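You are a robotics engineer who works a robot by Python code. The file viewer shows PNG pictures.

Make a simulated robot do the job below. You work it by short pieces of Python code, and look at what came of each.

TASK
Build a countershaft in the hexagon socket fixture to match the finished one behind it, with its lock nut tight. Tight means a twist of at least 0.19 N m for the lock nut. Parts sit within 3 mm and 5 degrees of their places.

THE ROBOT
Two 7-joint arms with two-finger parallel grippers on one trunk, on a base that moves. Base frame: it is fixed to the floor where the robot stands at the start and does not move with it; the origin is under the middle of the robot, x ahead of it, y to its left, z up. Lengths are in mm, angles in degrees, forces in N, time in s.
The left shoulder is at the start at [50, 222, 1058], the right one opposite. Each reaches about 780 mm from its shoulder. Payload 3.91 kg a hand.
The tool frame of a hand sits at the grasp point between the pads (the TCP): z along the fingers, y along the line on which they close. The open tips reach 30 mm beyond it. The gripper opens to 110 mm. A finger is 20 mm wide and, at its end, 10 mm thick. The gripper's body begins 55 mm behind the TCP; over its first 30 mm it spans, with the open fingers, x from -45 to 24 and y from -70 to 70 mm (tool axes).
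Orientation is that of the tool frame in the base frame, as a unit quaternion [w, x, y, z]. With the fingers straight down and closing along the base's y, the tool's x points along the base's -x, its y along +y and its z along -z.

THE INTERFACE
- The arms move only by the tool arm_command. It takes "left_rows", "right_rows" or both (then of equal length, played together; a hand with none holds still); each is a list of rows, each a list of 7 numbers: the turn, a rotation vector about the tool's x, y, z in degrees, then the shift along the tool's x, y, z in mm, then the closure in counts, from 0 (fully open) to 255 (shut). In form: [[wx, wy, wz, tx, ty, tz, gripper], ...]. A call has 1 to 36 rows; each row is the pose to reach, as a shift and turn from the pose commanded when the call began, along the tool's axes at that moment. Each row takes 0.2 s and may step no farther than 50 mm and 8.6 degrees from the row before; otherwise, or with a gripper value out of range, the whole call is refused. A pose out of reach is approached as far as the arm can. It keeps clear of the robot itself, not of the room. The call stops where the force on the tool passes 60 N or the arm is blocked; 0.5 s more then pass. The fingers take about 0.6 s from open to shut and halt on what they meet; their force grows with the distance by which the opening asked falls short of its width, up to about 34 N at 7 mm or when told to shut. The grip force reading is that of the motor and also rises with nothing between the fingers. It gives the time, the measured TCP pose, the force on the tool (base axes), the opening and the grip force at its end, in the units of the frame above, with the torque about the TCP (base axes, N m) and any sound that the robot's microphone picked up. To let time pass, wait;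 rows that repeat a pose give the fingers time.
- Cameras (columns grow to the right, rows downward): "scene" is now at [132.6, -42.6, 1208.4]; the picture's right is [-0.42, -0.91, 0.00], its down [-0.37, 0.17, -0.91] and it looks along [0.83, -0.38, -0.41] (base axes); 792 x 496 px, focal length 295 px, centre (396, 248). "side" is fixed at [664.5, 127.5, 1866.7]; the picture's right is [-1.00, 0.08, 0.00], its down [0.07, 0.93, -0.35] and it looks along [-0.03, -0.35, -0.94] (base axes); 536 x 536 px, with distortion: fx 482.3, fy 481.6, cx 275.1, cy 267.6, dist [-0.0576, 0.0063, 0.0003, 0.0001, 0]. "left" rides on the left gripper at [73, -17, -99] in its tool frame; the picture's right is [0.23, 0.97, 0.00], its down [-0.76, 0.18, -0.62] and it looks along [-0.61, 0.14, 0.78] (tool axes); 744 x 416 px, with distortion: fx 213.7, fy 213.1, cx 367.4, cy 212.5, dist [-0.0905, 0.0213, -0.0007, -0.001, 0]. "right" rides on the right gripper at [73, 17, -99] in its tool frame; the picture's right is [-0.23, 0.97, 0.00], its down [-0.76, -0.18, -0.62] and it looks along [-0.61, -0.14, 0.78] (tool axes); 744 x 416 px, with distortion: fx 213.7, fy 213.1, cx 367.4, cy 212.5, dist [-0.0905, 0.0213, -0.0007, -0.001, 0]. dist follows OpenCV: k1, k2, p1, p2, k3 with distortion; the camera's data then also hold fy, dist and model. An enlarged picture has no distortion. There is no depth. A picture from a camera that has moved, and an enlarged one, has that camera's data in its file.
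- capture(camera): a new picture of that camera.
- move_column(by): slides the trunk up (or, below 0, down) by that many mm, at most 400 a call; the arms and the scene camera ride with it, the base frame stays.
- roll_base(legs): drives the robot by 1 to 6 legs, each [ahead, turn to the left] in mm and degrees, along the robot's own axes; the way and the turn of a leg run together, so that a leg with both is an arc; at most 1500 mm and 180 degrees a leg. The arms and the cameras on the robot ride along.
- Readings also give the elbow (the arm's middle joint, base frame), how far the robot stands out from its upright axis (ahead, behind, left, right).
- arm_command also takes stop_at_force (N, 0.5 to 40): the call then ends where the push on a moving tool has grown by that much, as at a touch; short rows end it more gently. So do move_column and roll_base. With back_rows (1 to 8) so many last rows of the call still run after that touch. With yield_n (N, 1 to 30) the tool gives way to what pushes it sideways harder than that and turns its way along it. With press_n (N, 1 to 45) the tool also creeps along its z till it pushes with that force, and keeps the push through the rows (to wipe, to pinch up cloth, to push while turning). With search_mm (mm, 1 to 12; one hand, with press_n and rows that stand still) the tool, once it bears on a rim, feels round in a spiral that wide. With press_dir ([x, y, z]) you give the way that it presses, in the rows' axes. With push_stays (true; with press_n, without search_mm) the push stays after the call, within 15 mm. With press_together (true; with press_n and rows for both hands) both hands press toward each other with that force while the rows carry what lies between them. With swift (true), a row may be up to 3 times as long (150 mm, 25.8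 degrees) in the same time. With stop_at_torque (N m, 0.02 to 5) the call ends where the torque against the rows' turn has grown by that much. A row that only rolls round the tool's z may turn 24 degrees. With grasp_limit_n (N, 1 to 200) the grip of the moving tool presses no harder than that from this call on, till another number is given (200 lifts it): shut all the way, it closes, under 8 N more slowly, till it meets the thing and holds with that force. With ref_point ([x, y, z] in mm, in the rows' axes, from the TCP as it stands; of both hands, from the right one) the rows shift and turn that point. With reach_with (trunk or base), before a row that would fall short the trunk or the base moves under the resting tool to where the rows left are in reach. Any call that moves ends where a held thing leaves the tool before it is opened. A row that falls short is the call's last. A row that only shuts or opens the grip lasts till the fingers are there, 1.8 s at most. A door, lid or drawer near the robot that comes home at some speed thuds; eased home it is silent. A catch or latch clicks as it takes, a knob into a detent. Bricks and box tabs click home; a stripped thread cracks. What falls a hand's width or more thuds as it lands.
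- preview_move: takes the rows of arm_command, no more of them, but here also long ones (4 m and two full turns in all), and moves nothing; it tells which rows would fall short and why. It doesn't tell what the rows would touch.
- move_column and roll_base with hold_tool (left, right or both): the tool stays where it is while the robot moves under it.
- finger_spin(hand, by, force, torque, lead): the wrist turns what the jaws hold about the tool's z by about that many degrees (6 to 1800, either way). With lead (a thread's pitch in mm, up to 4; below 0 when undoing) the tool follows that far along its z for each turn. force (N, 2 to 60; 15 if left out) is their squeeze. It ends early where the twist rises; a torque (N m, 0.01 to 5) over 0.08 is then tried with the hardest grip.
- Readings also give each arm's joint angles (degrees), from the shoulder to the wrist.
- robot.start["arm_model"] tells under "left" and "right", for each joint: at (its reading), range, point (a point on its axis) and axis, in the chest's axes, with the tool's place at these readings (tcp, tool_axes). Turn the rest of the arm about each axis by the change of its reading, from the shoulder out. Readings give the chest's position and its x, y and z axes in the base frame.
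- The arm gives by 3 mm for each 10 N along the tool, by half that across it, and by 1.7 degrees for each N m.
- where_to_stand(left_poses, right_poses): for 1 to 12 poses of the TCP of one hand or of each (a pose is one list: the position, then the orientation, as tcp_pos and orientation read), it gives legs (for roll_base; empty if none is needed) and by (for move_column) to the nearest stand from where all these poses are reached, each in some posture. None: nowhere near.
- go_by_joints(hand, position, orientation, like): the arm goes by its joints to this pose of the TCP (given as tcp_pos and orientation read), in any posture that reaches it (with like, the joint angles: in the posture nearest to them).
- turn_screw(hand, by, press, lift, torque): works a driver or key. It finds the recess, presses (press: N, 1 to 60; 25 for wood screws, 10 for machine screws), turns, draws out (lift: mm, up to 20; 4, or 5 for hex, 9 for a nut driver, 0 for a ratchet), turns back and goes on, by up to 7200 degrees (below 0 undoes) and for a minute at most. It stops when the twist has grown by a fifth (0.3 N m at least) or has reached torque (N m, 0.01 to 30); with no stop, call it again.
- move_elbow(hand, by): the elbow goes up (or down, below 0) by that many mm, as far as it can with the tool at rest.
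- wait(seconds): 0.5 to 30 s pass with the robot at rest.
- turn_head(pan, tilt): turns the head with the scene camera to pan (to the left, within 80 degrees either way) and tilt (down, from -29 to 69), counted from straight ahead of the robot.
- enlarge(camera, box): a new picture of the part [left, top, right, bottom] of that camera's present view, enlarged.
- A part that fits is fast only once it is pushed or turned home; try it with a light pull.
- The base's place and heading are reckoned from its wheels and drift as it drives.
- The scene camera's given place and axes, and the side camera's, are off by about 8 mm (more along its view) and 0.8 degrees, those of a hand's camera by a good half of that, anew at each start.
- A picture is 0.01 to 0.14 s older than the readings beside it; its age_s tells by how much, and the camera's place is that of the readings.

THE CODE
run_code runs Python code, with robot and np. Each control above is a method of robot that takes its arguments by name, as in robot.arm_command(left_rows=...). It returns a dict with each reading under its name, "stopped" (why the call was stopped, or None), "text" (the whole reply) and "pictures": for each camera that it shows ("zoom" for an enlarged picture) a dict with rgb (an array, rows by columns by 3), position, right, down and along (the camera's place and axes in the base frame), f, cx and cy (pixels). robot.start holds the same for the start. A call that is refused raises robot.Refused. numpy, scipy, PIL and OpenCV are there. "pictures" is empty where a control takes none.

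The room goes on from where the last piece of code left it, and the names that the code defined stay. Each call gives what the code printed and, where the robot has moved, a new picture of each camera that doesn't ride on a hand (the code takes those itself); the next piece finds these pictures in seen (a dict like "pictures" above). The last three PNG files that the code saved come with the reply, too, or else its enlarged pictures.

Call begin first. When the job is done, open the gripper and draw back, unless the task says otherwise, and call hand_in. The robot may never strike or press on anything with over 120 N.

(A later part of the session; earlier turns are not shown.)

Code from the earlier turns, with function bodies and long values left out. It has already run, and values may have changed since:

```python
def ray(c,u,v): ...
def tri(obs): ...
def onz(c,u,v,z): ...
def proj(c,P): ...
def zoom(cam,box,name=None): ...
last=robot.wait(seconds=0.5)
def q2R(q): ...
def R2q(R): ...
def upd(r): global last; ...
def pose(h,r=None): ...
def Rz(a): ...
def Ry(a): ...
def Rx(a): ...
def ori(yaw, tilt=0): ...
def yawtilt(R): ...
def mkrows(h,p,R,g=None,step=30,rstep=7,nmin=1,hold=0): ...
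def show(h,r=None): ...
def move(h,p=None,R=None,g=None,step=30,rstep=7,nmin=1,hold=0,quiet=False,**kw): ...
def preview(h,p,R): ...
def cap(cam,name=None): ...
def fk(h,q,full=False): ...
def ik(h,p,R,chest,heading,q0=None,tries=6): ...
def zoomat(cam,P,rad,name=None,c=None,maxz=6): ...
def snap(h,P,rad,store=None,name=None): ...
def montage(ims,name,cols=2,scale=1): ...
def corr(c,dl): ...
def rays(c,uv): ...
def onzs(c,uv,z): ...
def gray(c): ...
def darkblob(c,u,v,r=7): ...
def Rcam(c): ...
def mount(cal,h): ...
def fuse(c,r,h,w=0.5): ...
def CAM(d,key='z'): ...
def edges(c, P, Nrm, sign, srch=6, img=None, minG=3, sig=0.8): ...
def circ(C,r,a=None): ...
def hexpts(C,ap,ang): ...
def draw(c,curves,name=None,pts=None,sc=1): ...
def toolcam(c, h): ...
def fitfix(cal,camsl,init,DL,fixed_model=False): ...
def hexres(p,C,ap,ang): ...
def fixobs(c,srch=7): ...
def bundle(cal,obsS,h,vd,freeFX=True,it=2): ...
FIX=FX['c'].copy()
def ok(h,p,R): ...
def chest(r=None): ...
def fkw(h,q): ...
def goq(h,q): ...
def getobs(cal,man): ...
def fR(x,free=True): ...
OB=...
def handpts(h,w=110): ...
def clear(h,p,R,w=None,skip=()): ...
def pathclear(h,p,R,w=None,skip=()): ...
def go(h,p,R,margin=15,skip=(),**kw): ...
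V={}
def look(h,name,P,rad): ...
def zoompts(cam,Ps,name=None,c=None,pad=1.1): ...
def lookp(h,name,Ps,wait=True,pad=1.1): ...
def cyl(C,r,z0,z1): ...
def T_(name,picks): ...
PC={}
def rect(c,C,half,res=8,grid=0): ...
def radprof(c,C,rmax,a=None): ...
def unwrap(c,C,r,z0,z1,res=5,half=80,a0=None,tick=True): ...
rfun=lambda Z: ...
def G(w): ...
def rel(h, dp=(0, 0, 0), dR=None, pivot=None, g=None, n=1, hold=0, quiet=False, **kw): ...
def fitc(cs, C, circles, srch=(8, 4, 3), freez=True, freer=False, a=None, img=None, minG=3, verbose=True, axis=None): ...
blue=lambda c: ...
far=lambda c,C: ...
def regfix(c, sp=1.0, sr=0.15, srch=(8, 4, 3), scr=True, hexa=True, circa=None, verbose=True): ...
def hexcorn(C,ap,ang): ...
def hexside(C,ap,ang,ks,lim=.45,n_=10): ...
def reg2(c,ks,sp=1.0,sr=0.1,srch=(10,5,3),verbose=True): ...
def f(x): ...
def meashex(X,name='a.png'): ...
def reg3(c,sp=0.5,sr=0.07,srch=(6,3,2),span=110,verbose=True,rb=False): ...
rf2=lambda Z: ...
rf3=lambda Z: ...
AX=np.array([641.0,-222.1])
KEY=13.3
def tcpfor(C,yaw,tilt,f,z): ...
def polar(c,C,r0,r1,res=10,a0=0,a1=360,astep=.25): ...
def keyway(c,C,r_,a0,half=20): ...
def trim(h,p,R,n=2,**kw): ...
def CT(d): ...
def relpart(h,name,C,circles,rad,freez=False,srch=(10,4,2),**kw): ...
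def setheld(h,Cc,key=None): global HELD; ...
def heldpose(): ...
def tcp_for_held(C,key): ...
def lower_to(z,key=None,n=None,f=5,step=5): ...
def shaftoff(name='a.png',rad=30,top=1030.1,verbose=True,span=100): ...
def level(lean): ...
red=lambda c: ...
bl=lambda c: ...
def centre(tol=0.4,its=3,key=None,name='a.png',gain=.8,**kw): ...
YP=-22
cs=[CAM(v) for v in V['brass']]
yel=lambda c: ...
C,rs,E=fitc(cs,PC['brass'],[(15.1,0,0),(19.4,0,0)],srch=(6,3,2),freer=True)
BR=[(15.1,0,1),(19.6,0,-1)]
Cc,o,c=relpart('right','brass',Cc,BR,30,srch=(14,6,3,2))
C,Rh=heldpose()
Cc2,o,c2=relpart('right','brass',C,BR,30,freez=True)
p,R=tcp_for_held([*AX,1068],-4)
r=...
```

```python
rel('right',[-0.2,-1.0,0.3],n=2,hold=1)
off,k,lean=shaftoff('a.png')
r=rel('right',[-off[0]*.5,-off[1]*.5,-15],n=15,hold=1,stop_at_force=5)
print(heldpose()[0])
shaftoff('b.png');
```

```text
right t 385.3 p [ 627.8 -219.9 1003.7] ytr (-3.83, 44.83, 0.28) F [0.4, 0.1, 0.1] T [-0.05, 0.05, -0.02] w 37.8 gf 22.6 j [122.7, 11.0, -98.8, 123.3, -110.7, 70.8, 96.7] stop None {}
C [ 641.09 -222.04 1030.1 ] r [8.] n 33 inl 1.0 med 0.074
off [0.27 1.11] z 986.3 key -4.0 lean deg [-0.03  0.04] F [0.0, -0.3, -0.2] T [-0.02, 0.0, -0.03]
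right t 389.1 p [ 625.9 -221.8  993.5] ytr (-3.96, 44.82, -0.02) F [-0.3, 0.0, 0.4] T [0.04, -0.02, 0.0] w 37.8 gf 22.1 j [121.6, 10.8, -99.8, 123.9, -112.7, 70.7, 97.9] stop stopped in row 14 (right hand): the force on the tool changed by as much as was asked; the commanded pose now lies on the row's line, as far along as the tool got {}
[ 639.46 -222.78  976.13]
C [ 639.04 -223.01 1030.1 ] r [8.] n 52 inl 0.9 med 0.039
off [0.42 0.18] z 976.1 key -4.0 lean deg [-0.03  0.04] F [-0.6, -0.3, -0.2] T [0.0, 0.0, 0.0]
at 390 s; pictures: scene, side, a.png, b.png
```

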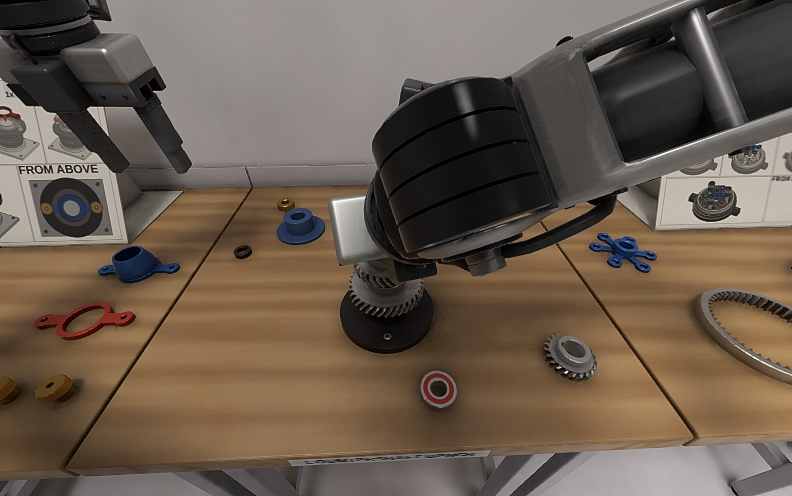

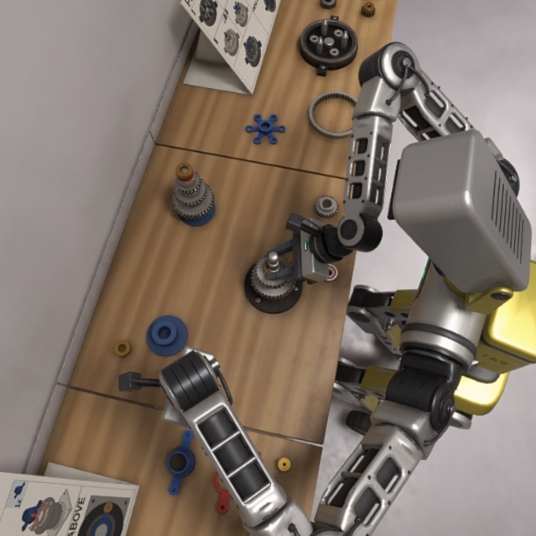

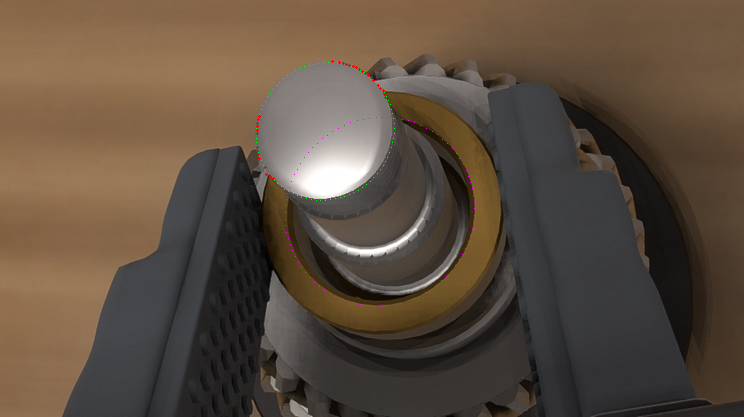

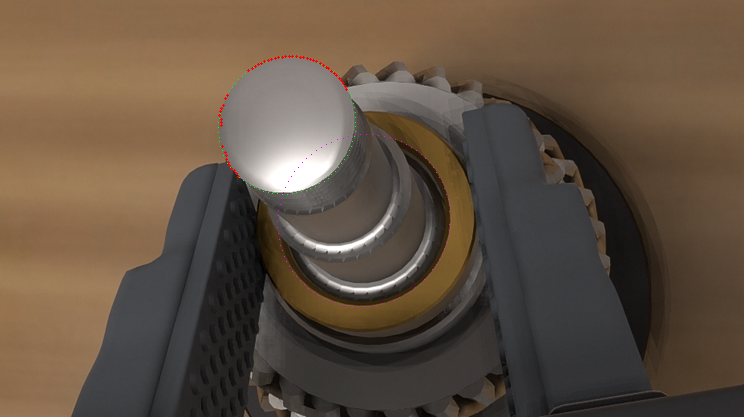

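```python
rel('right',g=G(62),hold=1)
rel('right',[-25,2,45],n=5)
rel('right',[-10,0,45],n=4)
OB['stack']=[(FIX[:2],[(899,915,48),(915,937,25),(937,953,38),(953,976,22),(975,1031,13)])]
go('right',[590,-350,1070],ori(15,25))
go('right',[510,-405,980],ori(50,0),g=G(50))
go('right',[*PC['small'][:2],940],ori(50,0),step=15)
d=lookp('right','small',cyl(PC['small'],36,850,876))
cs=[CAM(V['small'][i]) for i in (0,1,3)]
for c in cs:
    C,rs,E=fitc([c],PC['small'],[(12.2,0,0),(17.1,0,0)],srch=(10,5,2),freez=True);print(keyway(c,C,13.1,50,28))
draw(c,[circ(C,12.2)[0],circ(C,17.1)[0],circ(C-[0,0,10],18)[0],circ(C-[0,0,12],18)[0]],'a.png',sc=2);
zoompts('scene',cyl(AX,50,915,1035),'b.png');
```

```text
right t 390.4 p [ 625.9 -221.8  993.4] ytr (-4.0, 44.82, 0.09) F [0.2, 0.9, 0.5] T [-0.04, 0.0, 0.02] w 61.7 gf 0.1 j [121.6, 10.8, -99.8, 123.9, -112.7, 70.7, 97.9] stop None {}
right t 391.9 p [ 603.3 -218.2 1040.2] ytr (-4.0, 44.82, 0.09) F [-0.5, -0.2, -0.2] T [0.03, 0.03, -0.03] w 61.7 gf 0.1 j [126.5, 13.8, -92.7, 125.5, -103.4, 74.1, 94.6] stop None {}
right t 393.3 p [ 591.5 -218.8 1083.6] ytr (-4.11, 44.82, 0.04) F [-0.1, -0.2, -0.5] T [-0.02, -0.02, 0.0] w 61.7 gf 0.0 j [130.9, 16.1, -87.7, 123.2, -95.1, 76.0, 89.4] stop None {}
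right t 394.8 p [ 590.6 -350.2 1068. ] ytr (15.25, 25.1, -0.26) F [-0.4, 0.0, 1.0] T [-0.02, 0.01, -0.03] w 61.7 gf 0.1 j [119.2, 38.7, -86.9, 113.2, -74.0, 78.9, 34.0] stop None {}
right t 396.7 p [ 509.6 -404.7  980.8] ytr (49.65, -0.25, 0.26) F [0.3, 0.4, -0.5] T [0.01, -0.01, 0.01] w 49.8 gf 0.1 j [111.0, 45.7, -91.3, 119.7, -70.7, 94.8, -3.8] stop None {}
right t 397.7 p [ 499.4 -408.8  941.8] ytr (50.16, 0.31, 0.15) F [-0.3, 0.4, -0.9] T [0.01, 0.02, 0.0] w 49.8 gf 0.2 j [107.8, 48.8, -95.0, 124.2, -75.7, 90.2, -3.9] stop None {}
C [ 499.69 -408.45  873.45] r [12.2 17.1] n 157 inl 1.0 med 0.011
(np.float64(47.95), np.float64(6.76))
C [ 499.3  -407.9   873.31] r [12.2 17.1] n 168 inl 0.98 med 0.014
(np.float64(48.0), np.float64(6.74))
C [ 498.58 -407.88  874.26] r [12.2 17.1] n 159 inl 0.89 med 0.02
(np.float64(47.75), np.float64(6.71))
at 398 s; pictures: scene, side, a.png, b.png
```

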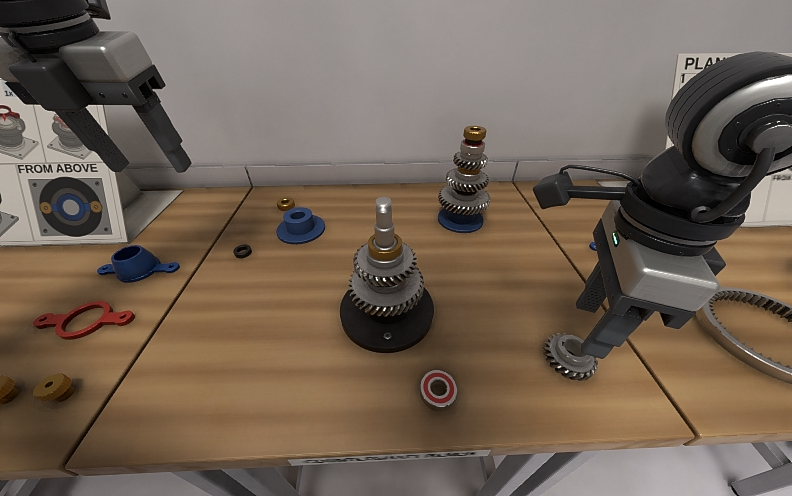

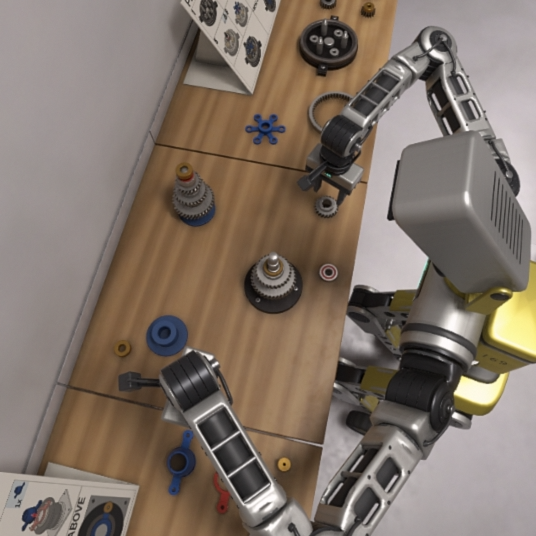

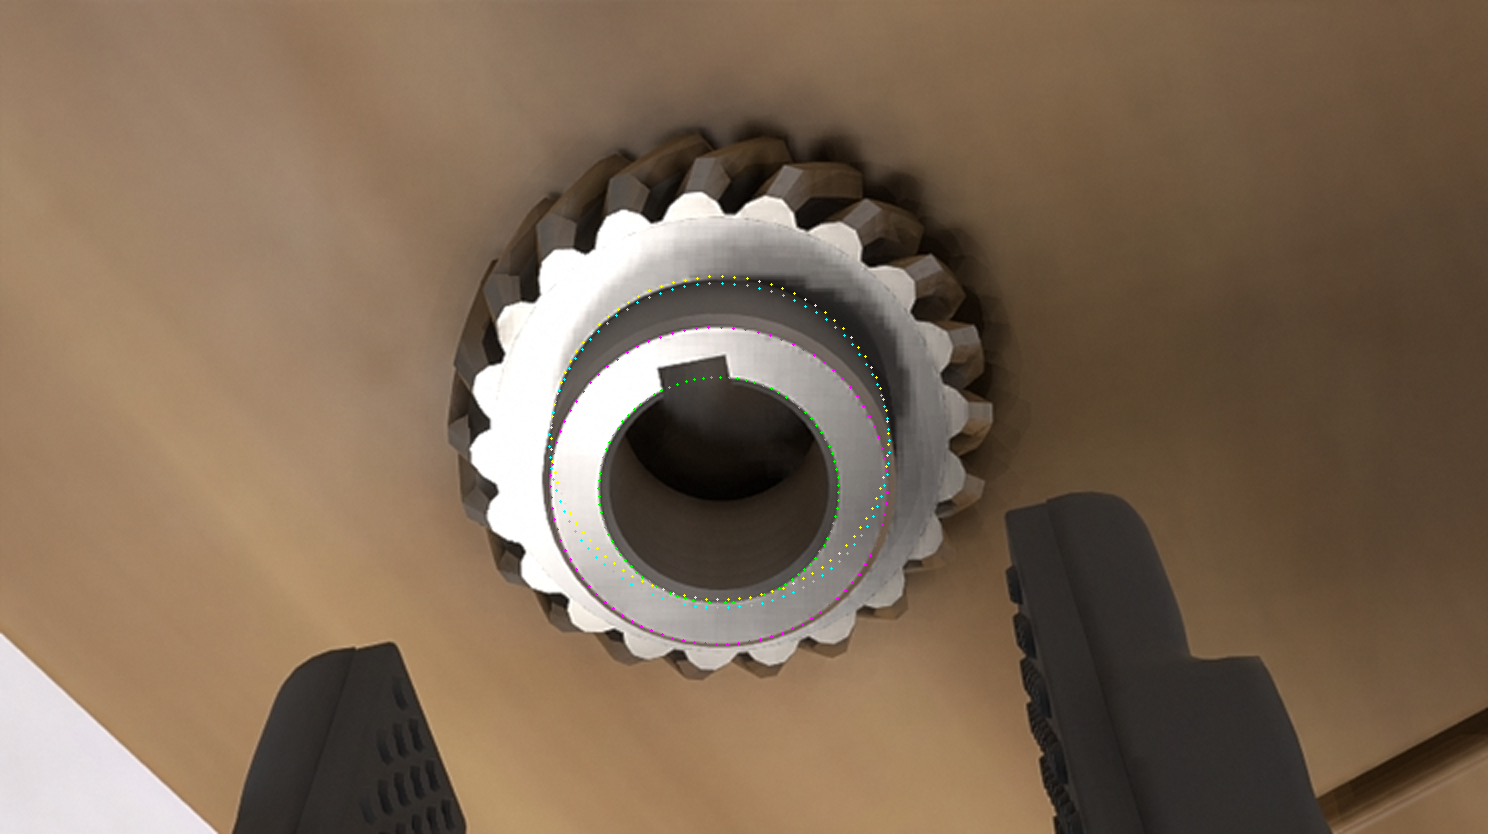

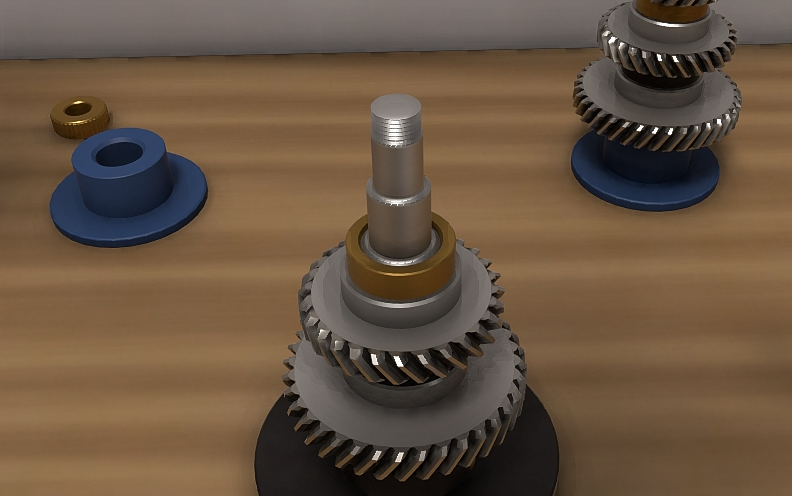

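```python
PC['small']=np.array([499.3,-408.1,873.6]);SM=[(12.2,0,0),(17.1,0,0)]
trim('right',[*PC['small'][:2],908],ori(48,0),n=6,hold=1,stop_at_force=4)
Cc,o,c=relpart('right','small',PC['small'],SM,30,freez=True,srch=(12,6,3,2))
rel('right',Rz(48)@[o[0],o[1],0]+[0,0,o[2]+21.5],n=8,hold=1,stop_at_force=3)
Cc,o,c=relpart('right','small',Cc,SM,30,freez=True,srch=(12,6,3,2))
assert np.hypot(*o[:2])<2 and -24<o[2]<-20
rel('right',g=G(42),hold=1)
rel('right',g=255,hold=2,grasp_limit_n=200)
Cc,o,c=relpart('right','small',Cc,SM,30,freez=True,srch=(12,6,3,2));print(keyway(c,Cc,13.1,48,28))
setheld('right',Cc,47.9);HELD['ri']=12.2
rel('right',[0,0,10],n=4,hold=1)
rel('right',[0,0,50],n=6,hold=1)
C,Rh=heldpose()
Cc2,o,c2=relpart('right','small',C,SM,30,freez=True,srch=(7,4,2));print(keyway(c2,Cc2,13.1,48,28),np.degrees(np.arctan2(Rh[1,0],Rh[0,0])))
kw=np.array([C+Rh@[x,s_*3.38,0] for s_ in(-1,1) for x in np.arange(11,14.6,.5)])
draw(c2,[kw,circ(C,12.2)[0]],'a.png',sc=2);
```

```text
right t 400.0 p [ 499.5 -408.   906.8] ytr (47.9, -0.01, -0.26) F [0.4, -0.5, -0.7] T [-0.02, 0.05, 0.01] w 49.8 gf 0.0 j [103.8, 48.7, -97.6, 125.0, -80.6, 87.1, -1.2] stop None {}
C [ 499.24 -408.27  872.12] r [12.2 17.1] n 61 inl 0.95 med 0.08
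fwd,left,up [ -0.31  -0.06 -34.58] tool [-0.3   0.22 34.58]
right t 402.6 p [ 500.9 -409.   894.6] ytr (48.05, -0.01, -0.26) F [0.8, -0.3, 0.2] T [0.02, -0.01, -0.01] w 49.8 gf 0.1 j [102.2, 48.9, -98.6, 125.3, -82.7, 85.9, -1.1] stop None {}
C [ 499.85 -408.57  873.5 ] r [12.2 17.1] n 99 inl 0.96 med 0.039
fwd,left,up [ -0.32   0.99 -21.1 ] tool [-0.29 -0.84 21.11]
right t 404.4 p [ 500.8 -409.   894.6] ytr (48.05, -0.07, -0.41) F [0.7, -0.1, -0.2] T [0.0, -0.01, 0.0] w 42.0 gf 0.1 j [102.2, 48.9, -98.6, 125.4, -82.7, 85.9, -1.1] stop None {}
right t 405.4 p [ 500.7 -408.6  894.7] ytr (48.16, -0.32, -0.4) F [-0.4, 0.1, 0.5] T [0.06, -0.06, 0.02] w 35.4 gf 33.7 j [102.3, 48.6, -98.6, 125.3, -82.6, 86.2, -0.9] stop None {}
C [ 500.34 -408.8   873.84] r [12.2 17.1] n 110 inl 0.95 med 0.038
fwd,left,up [ -0.32   0.06 -20.86] tool [-0.2   0.08 20.86]
(np.float64(46.3), np.float64(6.07))
right t 407.2 p [ 501.  -410.2  904.4] ytr (48.16, -0.48, -0.34) F [0.3, -0.1, -2.9] T [0.0, -0.02, 0.03] w 35.4 gf 34.1 j [103.3, 48.5, -97.6, 124.8, -81.1, 87.4, -1.2] stop None {}
right t 409.1 p [ 498.  -408.6  953.9] ytr (48.16, -0.48, -0.34) F [1.2, -0.6, -2.4] T [-0.02, -0.03, -0.01] w 35.4 gf 33.7 j [109.5, 48.2, -94.1, 123.2, -73.1, 92.2, -1.9] stop None {}
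C [ 497.88 -408.9   933.25] r [12.2 17.1] n 118 inl 0.98 med 0.043
fwd,left,up [ -0.29   0.03 -20.75] tool [-0.12  0.09 20.76]
(np.float64(46.25), np.float64(-6.14)) 47.9006103115577
at 410 s; pictures: scene, side, a.png
```

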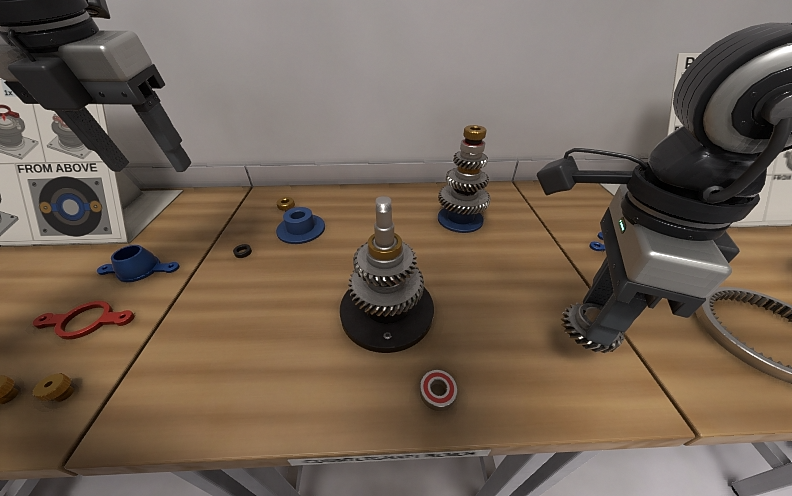

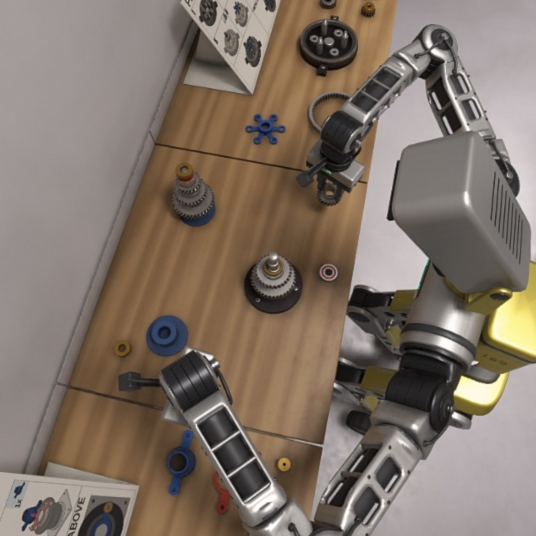

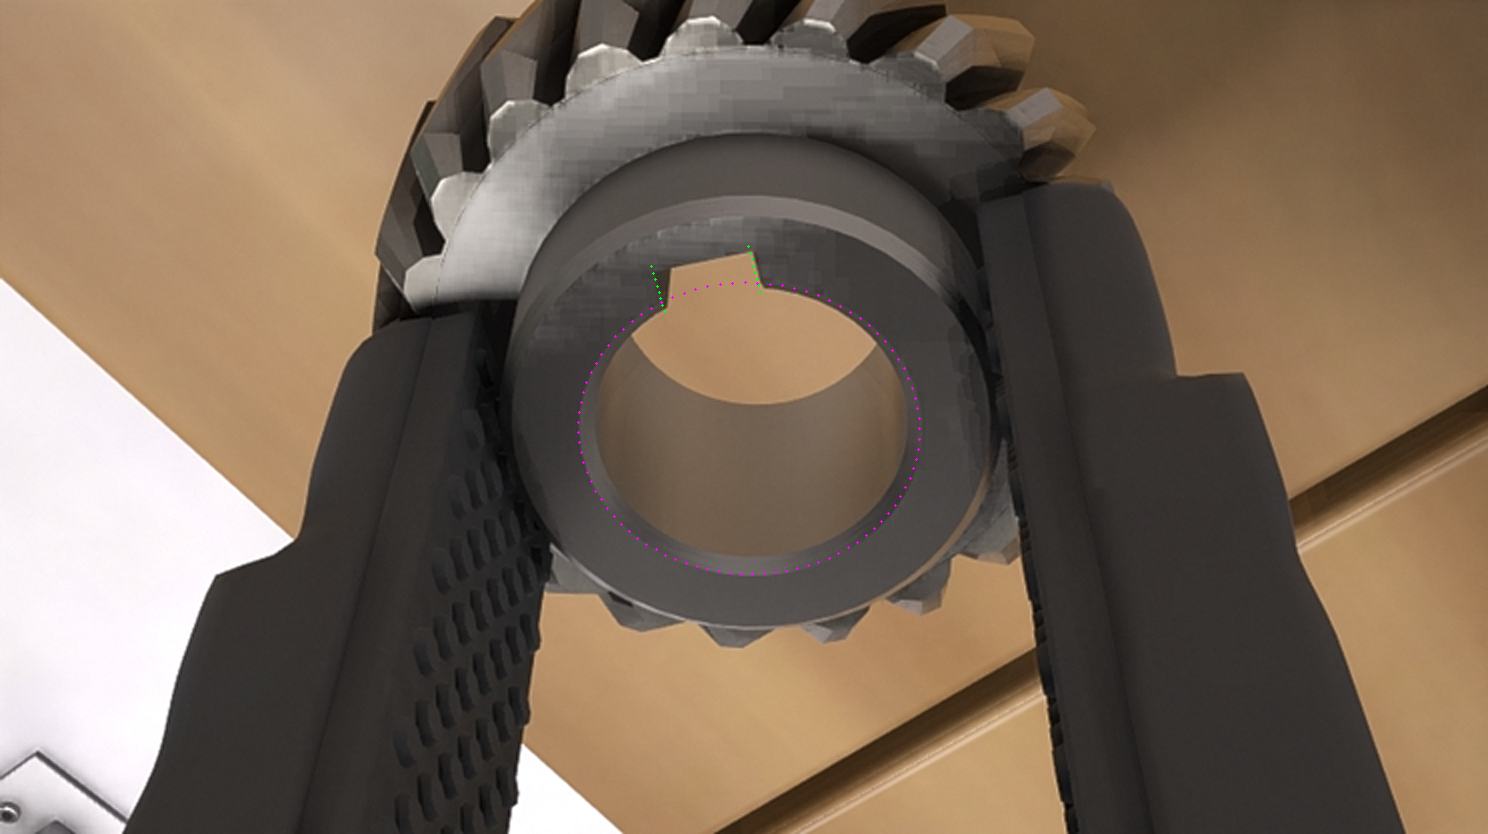

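```python
go('right',[530,-370,1105],ori(40,0),step=20)
p,R=tcp_for_held([*AX,1080],KEY);go('right',p,R,step=12)
upd(robot.wait(seconds=0.5))
p,R=tcp_for_held([*AX,1062],KEY);trim('right',p,R,n=4,hold=2)
C,Rh=heldpose();print(C)
if np.linalg.norm(C[:2]-AX)>1.2:
    rel('right',[*(AX-C[:2])*.6,0],n=2,hold=2);C,Rh=heldpose();print(C)
zs=zoompts('scene',cyl(AX,45,990,1075),'b.png')
assert np.linalg.norm(C[:2]-AX)<2
r=rel('right',[*(AX-C[:2])*.5,1027-C[2]],n=16,hold=1,stop_at_force=3)
off,k,lean=shaftoff('a.png',span=90)
```

```text
right t 411.5 p [ 530.7 -370.  1104.9] ytr (40.13, 0.15, -0.07) F [0.1, -0.4, -2.1] T [-0.03, 0.01, -0.02] w 35.4 gf 34.5 j [123.6, 33.9, -84.9, 102.1, -56.5, 105.8, 5.7] stop None {}
right t 415.0 p [ 642.3 -223.  1099.9] ytr (13.21, -0.07, -0.35) F [-0.5, 0.2, -2.4] T [-0.01, -0.03, -0.01] w 35.4 gf 33.9 j [125.0, -1.0, -90.6, 71.3, -55.8, 99.3, 33.2] stop None {}
right t 416.8 p [ 641.6 -223.1 1085.6] ytr (13.67, -0.39, -0.62) F [-0.1, -0.4, -2.9] T [0.03, 0.0, -0.01] w 35.4 gf 34.1 j [124.3, -0.4, -92.3, 73.7, -55.5, 97.0, 33.3] stop None {}
[ 641.23 -223.04 1064.74]
right t 420.4 p [ 641.9 -221.6 1046.5] ytr (13.89, -0.39, -0.62) F [0.5, 0.1, -2.1] T [0.0, 0.01, 0.01] w 35.4 gf 34.2 j [121.2, 0.5, -94.3, 78.9, -57.9, 92.4, 35.5] stop None {}
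C [ 640.42 -222.69 1030.1 ] r [8.] n 41 inl 0.8 med 0.11
off [1.01 1.14] z 1025.7 key 13.41 lean deg [ 0.11 -0.21] F [0.4, -0.2, -2.1] T [-0.02, 0.01, 0.01]
at 421 s; pictures: scene, side, b.png, a.png
```

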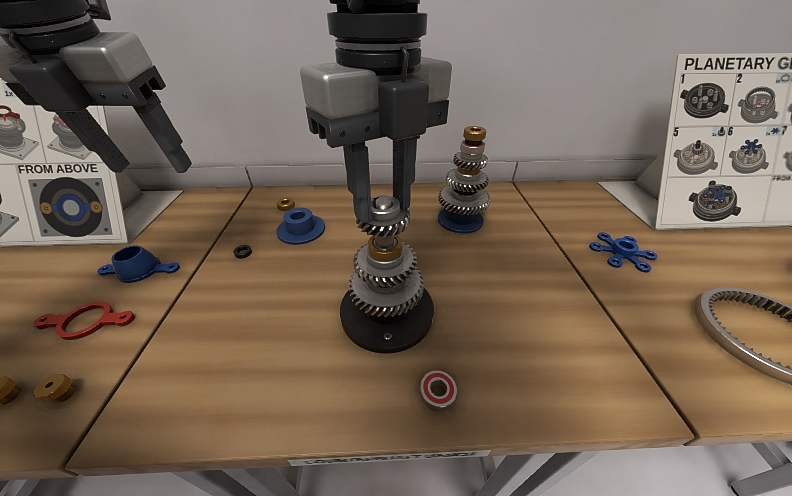

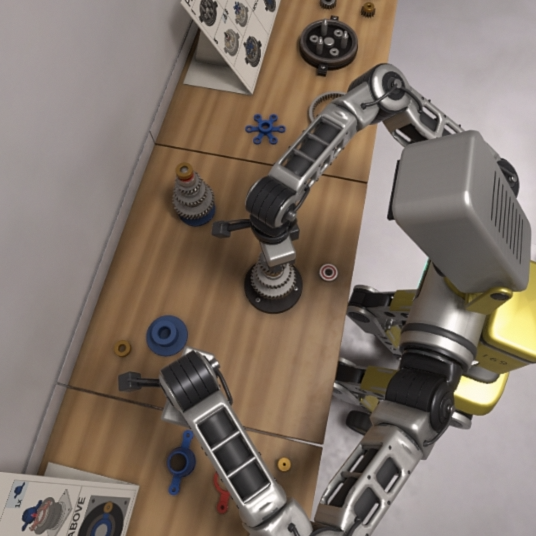

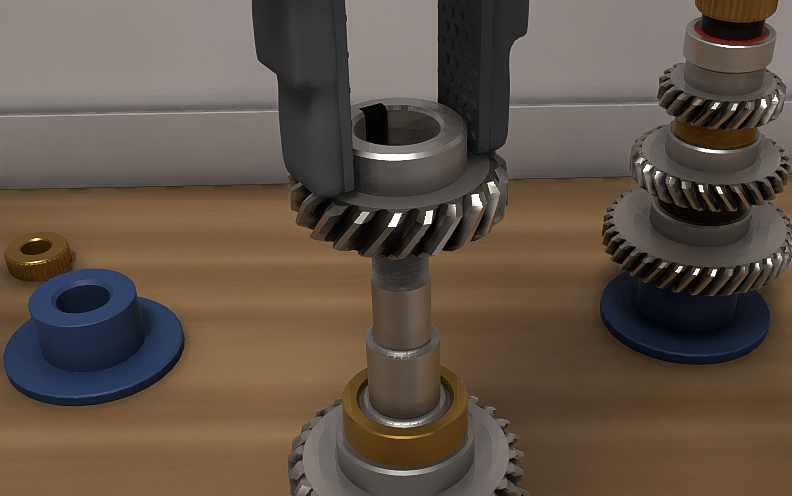

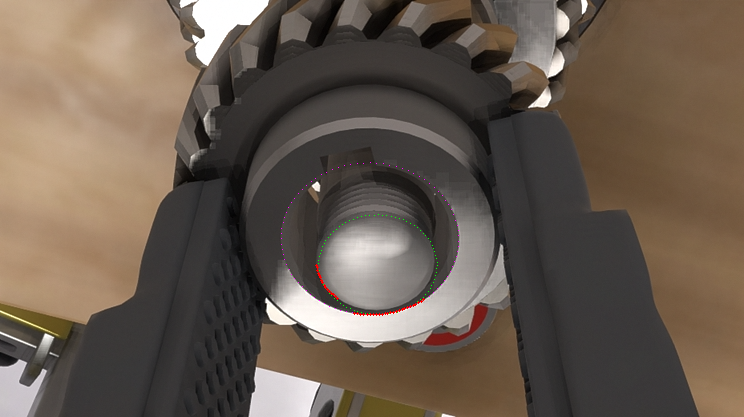

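```python
def shaftoff(name='a.png',rad=30,top=1030.1,verbose=True,span=100,sign=0):
    h=HELD['h'];upd(robot.wait(seconds=0.5));C,Rh=heldpose()
    d=lookp(h,'ins',np.r_[cyl(C,rad,C[2],C[2]),cyl(AX,11,top,top)],False);c=CT(d)
    fa=lambda c,C: np.degrees(np.arctan2(C[1]-c['position'][1],C[0]-c['position'][0]))+np.arange(-span,span+1,3)
    dist=np.linalg.norm(c['position']-[*AX,top]);px=c['f']/dist
    T,_,E=fitc([c],[*AX,top],[(8,0,sign,fa)],srch=(int(1.8*px),int(.6*px)+2,3),freez=False,verbose=verbose,minG=2)
    draw(c,[circ(T,8)[0],circ(C,HELD.get('ri',18.27))[0]],name,pts=E[0][2])
    off=C[:2]-T[:2]
    k=np.degrees(np.arctan2(Rh[1,0],Rh[0,0]));lean=Rh[:,2]
    print('off',off,'z',round(C[2],1),'key',round(k,2),'lean deg',np.degrees(lean[:2]),'F',last[h+'_contact_force'],'T',last[h+'_torque'])
    return off,k,lean
off,k,lean=shaftoff('a.png',span=100,sign=-1)
r=rel('right',[-off[0]*.7,-off[1]*.7,-1],n=2,hold=1)
off,k,lean=shaftoff('b.png',span=100,sign=-1)
```

```text
C [ 641.29 -222.33 1030.1 ] r [8.] n 67 inl 1.0 med 0.016
off [0.25 0.79] z 1025.8 key 13.41 lean deg [ 0.11 -0.21] F [-0.1, -0.2, -2.7] T [0.01, 0.0, 0.0]
right t 422.1 p [ 641.9 -221.6 1046.7] ytr (13.67, -0.39, -0.62) F [-0.7, 0.0, -2.2] T [0.0, 0.01, -0.01] w 35.4 gf 33.6 j [121.2, 0.5, -94.3, 78.9, -57.9, 92.4, 35.5] stop None {}
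C [ 641.25 -222.27 1030.1 ] r [8.] n 67 inl 1.0 med 0.016
off [0.24 0.83] z 1025.8 key 13.64 lean deg [ 0.23 -0.19] F [-0.1, -0.1, -3.0] T [0.0, 0.01, 0.0]
at 423 s; pictures: scene, side, a.png, b.png
```

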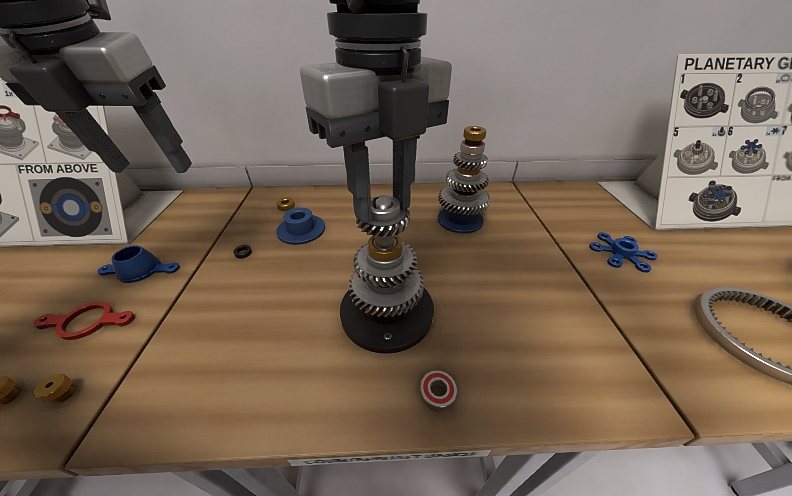

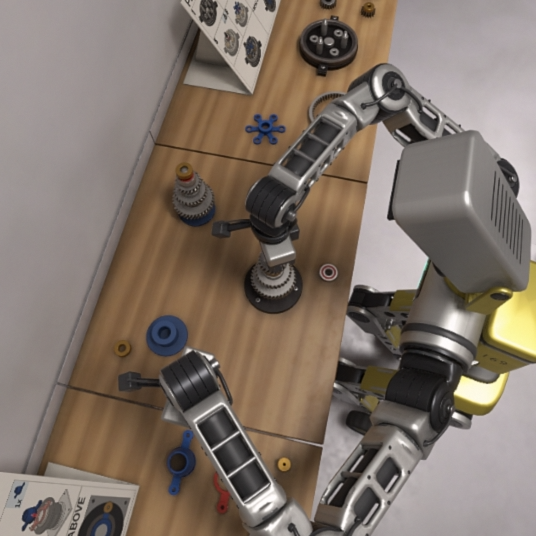

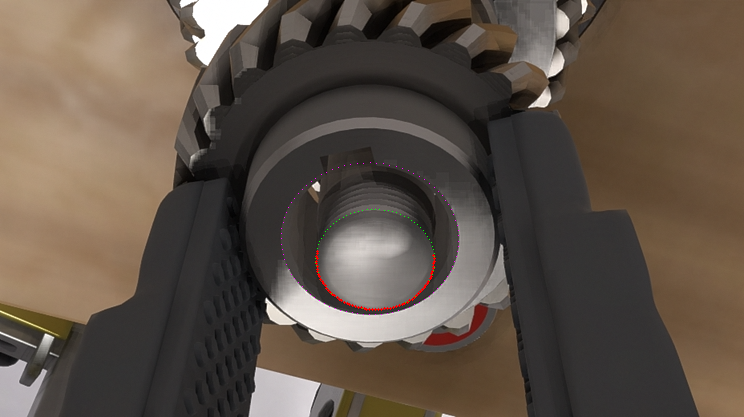

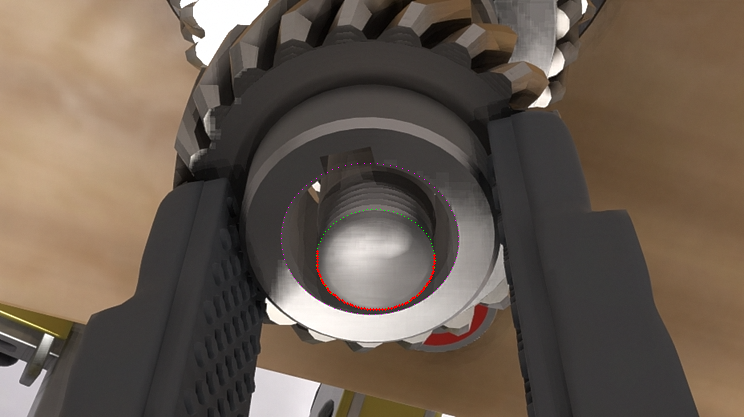

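```python
r=rel('right',[0,-0.2,-9],n=9,hold=1,stop_at_force=5)
off,k,lean=shaftoff('a.png',span=100,sign=-1)
if not r['stopped']:
    r=rel('right',[0,0,-23],n=18,hold=1,stop_at_force=7)
    print(heldpose()[0])
zs=zoompts('scene',cyl(AX,45,950,1045),'b.png')
```

```text
right t 424.8 p [ 641.  -221.8 1036.8] ytr (13.66, -0.37, -0.74) F [0.5, 0.5, -1.6] T [-0.01, 0.01, 0.01] w 35.4 gf 34.0 j [120.5, 0.9, -94.8, 80.2, -58.5, 91.3, 36.0] stop None {}
C [ 641.67 -222.42 1030.1 ] r [8.] n 44 inl 0.66 med 0.196
off [-1.05  0.72] z 1015.9 key 13.41 lean deg [ 0.13 -0.32] F [0.7, 0.3, -1.9] T [0.0, 0.01, 0.03]
right t 429.3 p [ 640.8 -221.9 1020.3] ytr (13.78, -0.27, -0.61) F [-1.1, -0.1, -2.8] T [-0.04, 0.03, 0.01] w 35.4 gf 34.5 j [119.1, 1.4, -95.8, 82.4, -59.9, 89.1, 37.0] stop stopped in row 17 (right hand): the force on the tool changed by as much as was asked; the commanded pose now lies on the row's line, as far along as the tool got {}
[ 640.47 -221.84  999.44]
at 429 s; pictures: scene, side, a.png, b.png
```

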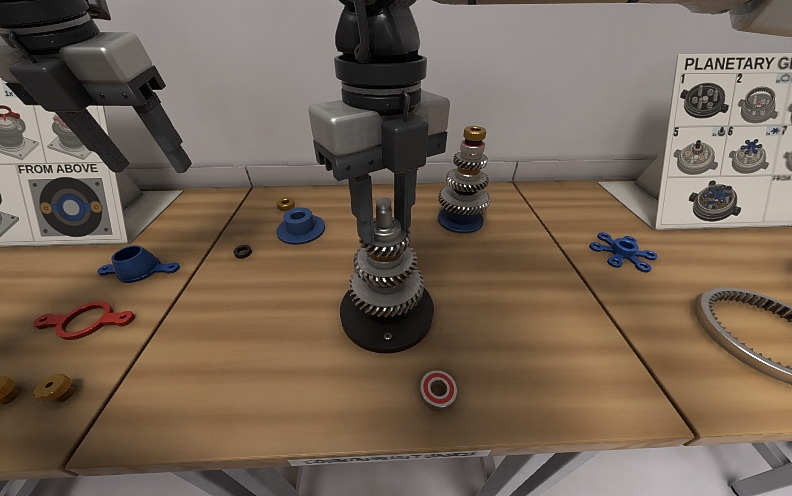

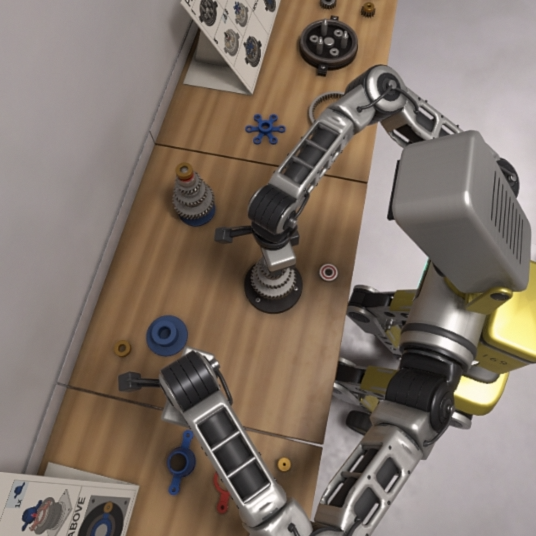

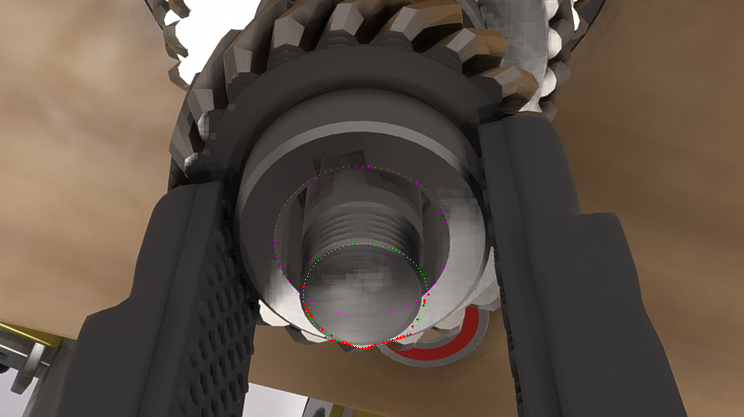

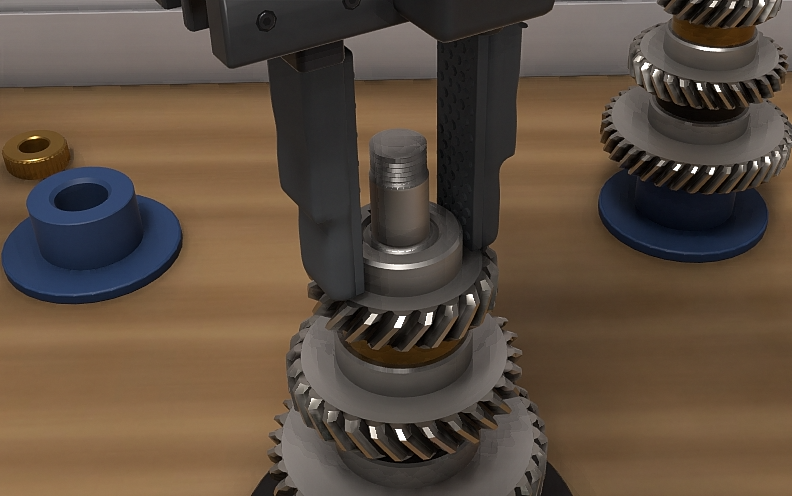

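```python
rel('right',[0,0,-1.5],n=2,hold=1)
rel('right',g=G(56),hold=1)
rel('right',[0,0,65],n=6)
OB['stack']=[(FIX[:2],[(899,915,48),(915,937,25),(937,953,38),(953,976,22),(976,989,28),(989,1000,18),(1000,1031,9)])]
go('right',[525,-260,1080],ori(55,0),g=G(58))
go('right',[*PC['bearing'][:2],930],ori(60,0),step=20)
PC['bearing'][2]=861.5
rd=lambda c:(c['rgb'][...,0].astype(float)-c['rgb'][...,1])*2
d=lookp('right','bearing',cyl(PC['bearing'],30,850,864))
cs=[CAM(v) for v in V['bearing']]
C,rs,E=fitc(cs,PC['bearing'],[(12,0,1),(17,0,-1)],srch=(12,6,3),freer=True,img=rd)
for c in cs: fitc([c],C,[(rs[0],0,1),(rs[1],0,-1)],srch=(12,6,3),img=rd)
print(radprof(cs[2],C,24))
BE=[(rs[0],0,1),(rs[1],0,-1)];PC['bearing']=C.copy()
draw(cs[2],[circ(C,rs[0])[0],circ(C,rs[1])[0],circ(C-[0,0,11.5],8.7)[0]],'a.png');
zoompts('scene',cyl(AX,45,950,1035),'b.png');
```

```text
right t 429.9 p [ 640.7 -221.8 1020.3] ytr (13.67, -0.16, -0.6) F [-0.5, 0.5, 2.4] T [-0.05, -0.03, 0.01] w 35.4 gf 33.9 j [119.1, 1.4, -95.8, 82.5, -60.1, 89.0, 37.1] stop None {}
right t 431.1 p [ 640.8 -221.8 1020.4] ytr (13.67, -0.27, -0.61) F [1.3, -0.2, 0.5] T [-0.03, -0.02, -0.02] w 56.3 gf 0.0 j [119.0, 1.3, -95.8, 82.4, -60.0, 89.1, 37.0] stop None {}
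right t 432.7 p [ 641.2 -221.3 1083.7] ytr (13.89, -0.27, -0.61) F [-0.1, -0.1, 0.2] T [0.0, 0.0, -0.01] w 56.3 gf 0.0 j [123.8, -0.4, -91.6, 74.1, -56.2, 97.1, 33.8] stop None {}
right t 434.5 p [ 522.9 -260.5 1081.2] ytr (54.77, -0.0, 0.26) F [0.0, -0.3, 0.1] T [0.01, 0.04, 0.01] w 57.6 gf 0.1 j [122.3, 19.2, -81.3, 106.7, -55.1, 98.4, 9.2] stop None {}
right t 436.5 p [ 517.  -241.7  928.7] ytr (59.84, -0.4, -0.23) F [0.0, -0.1, 0.5] T [0.01, 0.03, 0.0] w 57.6 gf 0.1 j [108.7, 16.2, -94.1, 121.1, -73.6, 82.3, 14.6] stop None {}
C [ 514.35 -241.06  860.08] r [11.98 16.94] n 511 inl 0.66 med 0.136
C [ 514.34 -241.11  860.02] r [11.98 16.94] n 180 inl 1.0 med 0.014
C [ 514.16 -240.83  860.29] r [11.98 16.94] n 180 inl 1.0 med 0.022
C [ 514.52 -241.53  859.1 ] r [11.98 16.94] n 180 inl 1.0 med 0.012
[(np.float64(9.2), 115), (np.float64(9.4), 42), (np.float64(9.8), 36), (np.float64(11.6), -54), (np.float64(12.15), -26), (np.float64(16.6), 34), (np.float64(17.15), 17), (np.float64(19.45), -61), (np.float64(20.0), -54)]
at 437 s; pictures: scene, side, a.png, b.png
```

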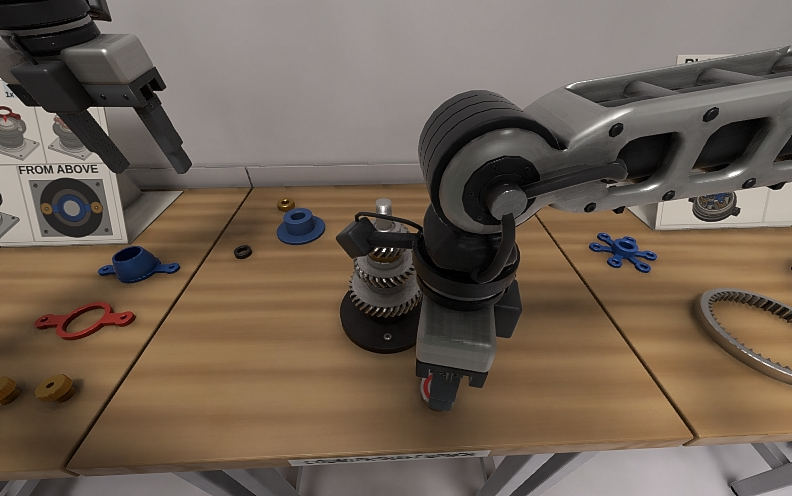

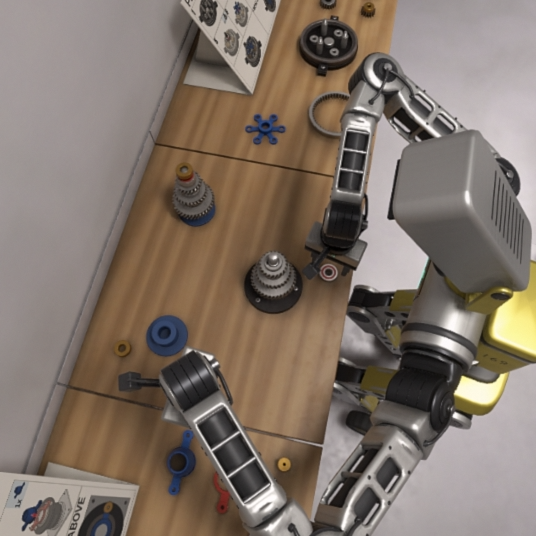

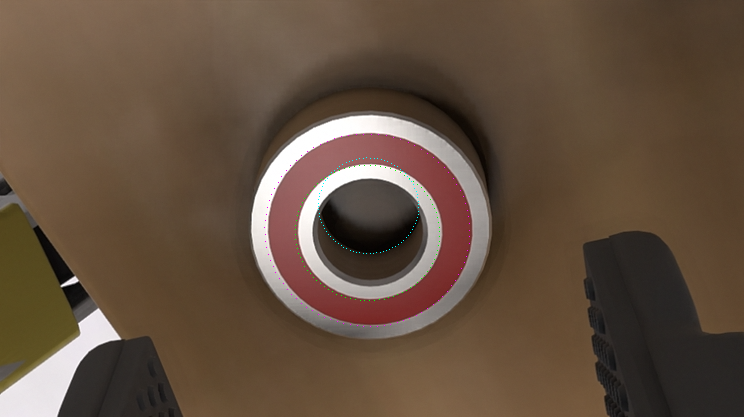

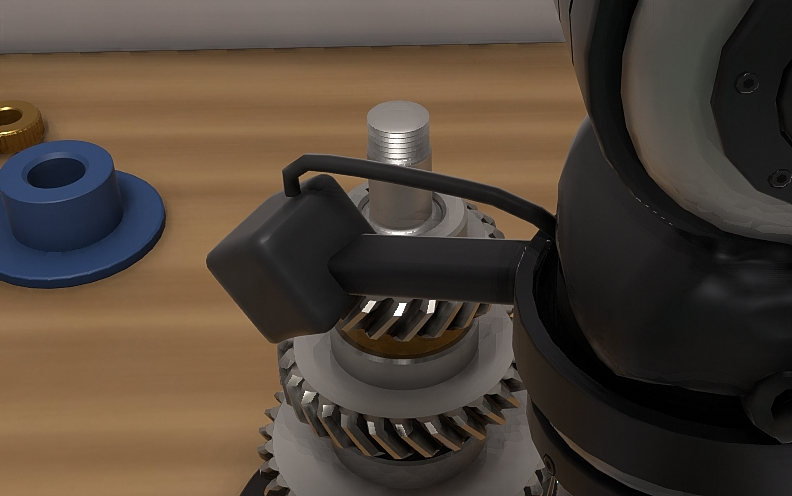

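```python
kwb=dict(freez=True,srch=(14,6,3,2),img=rd)
trim('right',[*PC['bearing'][:2],895],ori(60,0),n=6,hold=1,stop_at_force=4)
Cc,o,c=relpart('right','bearing',PC['bearing'],BE,28,**kwb)
rel('right',Rz(60)@[o[0],o[1],0]+[0,0,o[2]+20],n=10,hold=1,stop_at_force=3)
Cc,o,c=relpart('right','bearing',Cc,BE,28,**kwb)
assert np.hypot(*o[:2])<2 and -23<o[2]<-18.3
rel('right',g=G(46),hold=1)
rel('right',g=255,hold=2,grasp_limit_n=200)
Cc,o,c=relpart('right','bearing',Cc,BE,28,**kwb)
setheld('right',Cc,yawtilt(pose('right')[1])[0]);HELD['ri']=9.2
rel('right',[0,0,10],n=4,hold=1)
rel('right',[0,0,50],n=6,hold=1)
C,Rh=heldpose()
Cc2,o,c2=relpart('right','bearing',C,BE,28,**kwb)
draw(c2,[circ(C,12)[0],circ(C,9.2)[0],circ(C-[0,0,11.5],8.7)[0]],'a.png',sc=2);
```

```text
right t 439.0 p [ 513.7 -239.5  894.5] ytr (60.51, 0.14, 0.21) F [-0.1, -0.3, 0.4] T [-0.01, 0.04, -0.02] w 57.6 gf 0.1 j [105.3, 15.6, -98.0, 123.1, -79.8, 78.9, 16.5] stop None {}
C [ 514.53 -241.19  859.95] r [11.98 16.94] n 180 inl 1.0 med 0.02
fwd,left,up [ -1.02  -1.42 -34.75] tool [-1.11  1.29 34.76]
right t 441.9 p [ 514.1 -241.8  879.5] ytr (60.26, 0.14, 0.21) F [-0.2, -0.3, -0.2] T [0.02, -0.01, 0.01] w 57.6 gf 0.2 j [103.8, 15.6, -99.8, 123.1, -82.2, 77.8, 16.7] stop None {}
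C [ 513.82 -241.52  859.43] r [11.98 16.94] n 180 inl 1.0 med 0.017
fwd,left,up [  0.06   0.25 -20.27] tool [ 0.01 -0.32 20.27]
right t 443.1 p [ 514.  -241.7  879.7] ytr (60.26, 0.14, 0.21) F [-0.2, 1.1, -0.2] T [0.04, 0.01, -0.03] w 46.6 gf 0.1 j [103.8, 15.6, -99.8, 123.1, -82.2, 77.8, 16.7] stop None {}
right t 444.1 p [ 514.  -241.7  879.6] ytr (60.26, 0.14, 0.21) F [0.5, 0.6, -0.2] T [0.02, 0.03, 0.0] w 38.7 gf 33.5 j [103.8, 15.6, -99.8, 123.1, -82.2, 77.8, 16.6] stop None {}
C [ 514.07 -241.69  859.4 ] r [11.98 16.94] n 180 inl 1.0 med 0.018
fwd,left,up [  0.05  -0.06 -20.2 ] tool [-0.   -0.02 20.2 ]
right t 445.7 p [ 514.4 -241.8  889.6] ytr (60.26, 0.14, 0.21) F [0.1, 0.0, -0.8] T [-0.03, 0.0, 0.01] w 38.7 gf 34.1 j [104.7, 15.8, -98.6, 123.1, -80.7, 78.6, 16.3] stop None {}
right t 447.3 p [ 513.6 -240.7  940.8] ytr (60.36, 0.08, 0.31) F [0.0, 0.3, -1.1] T [0.0, -0.02, 0.0] w 38.7 gf 34.5 j [110.2, 16.8, -92.6, 121.4, -72.0, 82.9, 14.0] stop None {}
C [ 513.66 -240.82  920.27] r [11.98 16.94] n 180 inl 1.0 med 0.023
fwd,left,up [  0.01  -0.06 -20.23] tool [-0.04 -0.02 20.23]
at 448 s; pictures: scene, side, a.png
```

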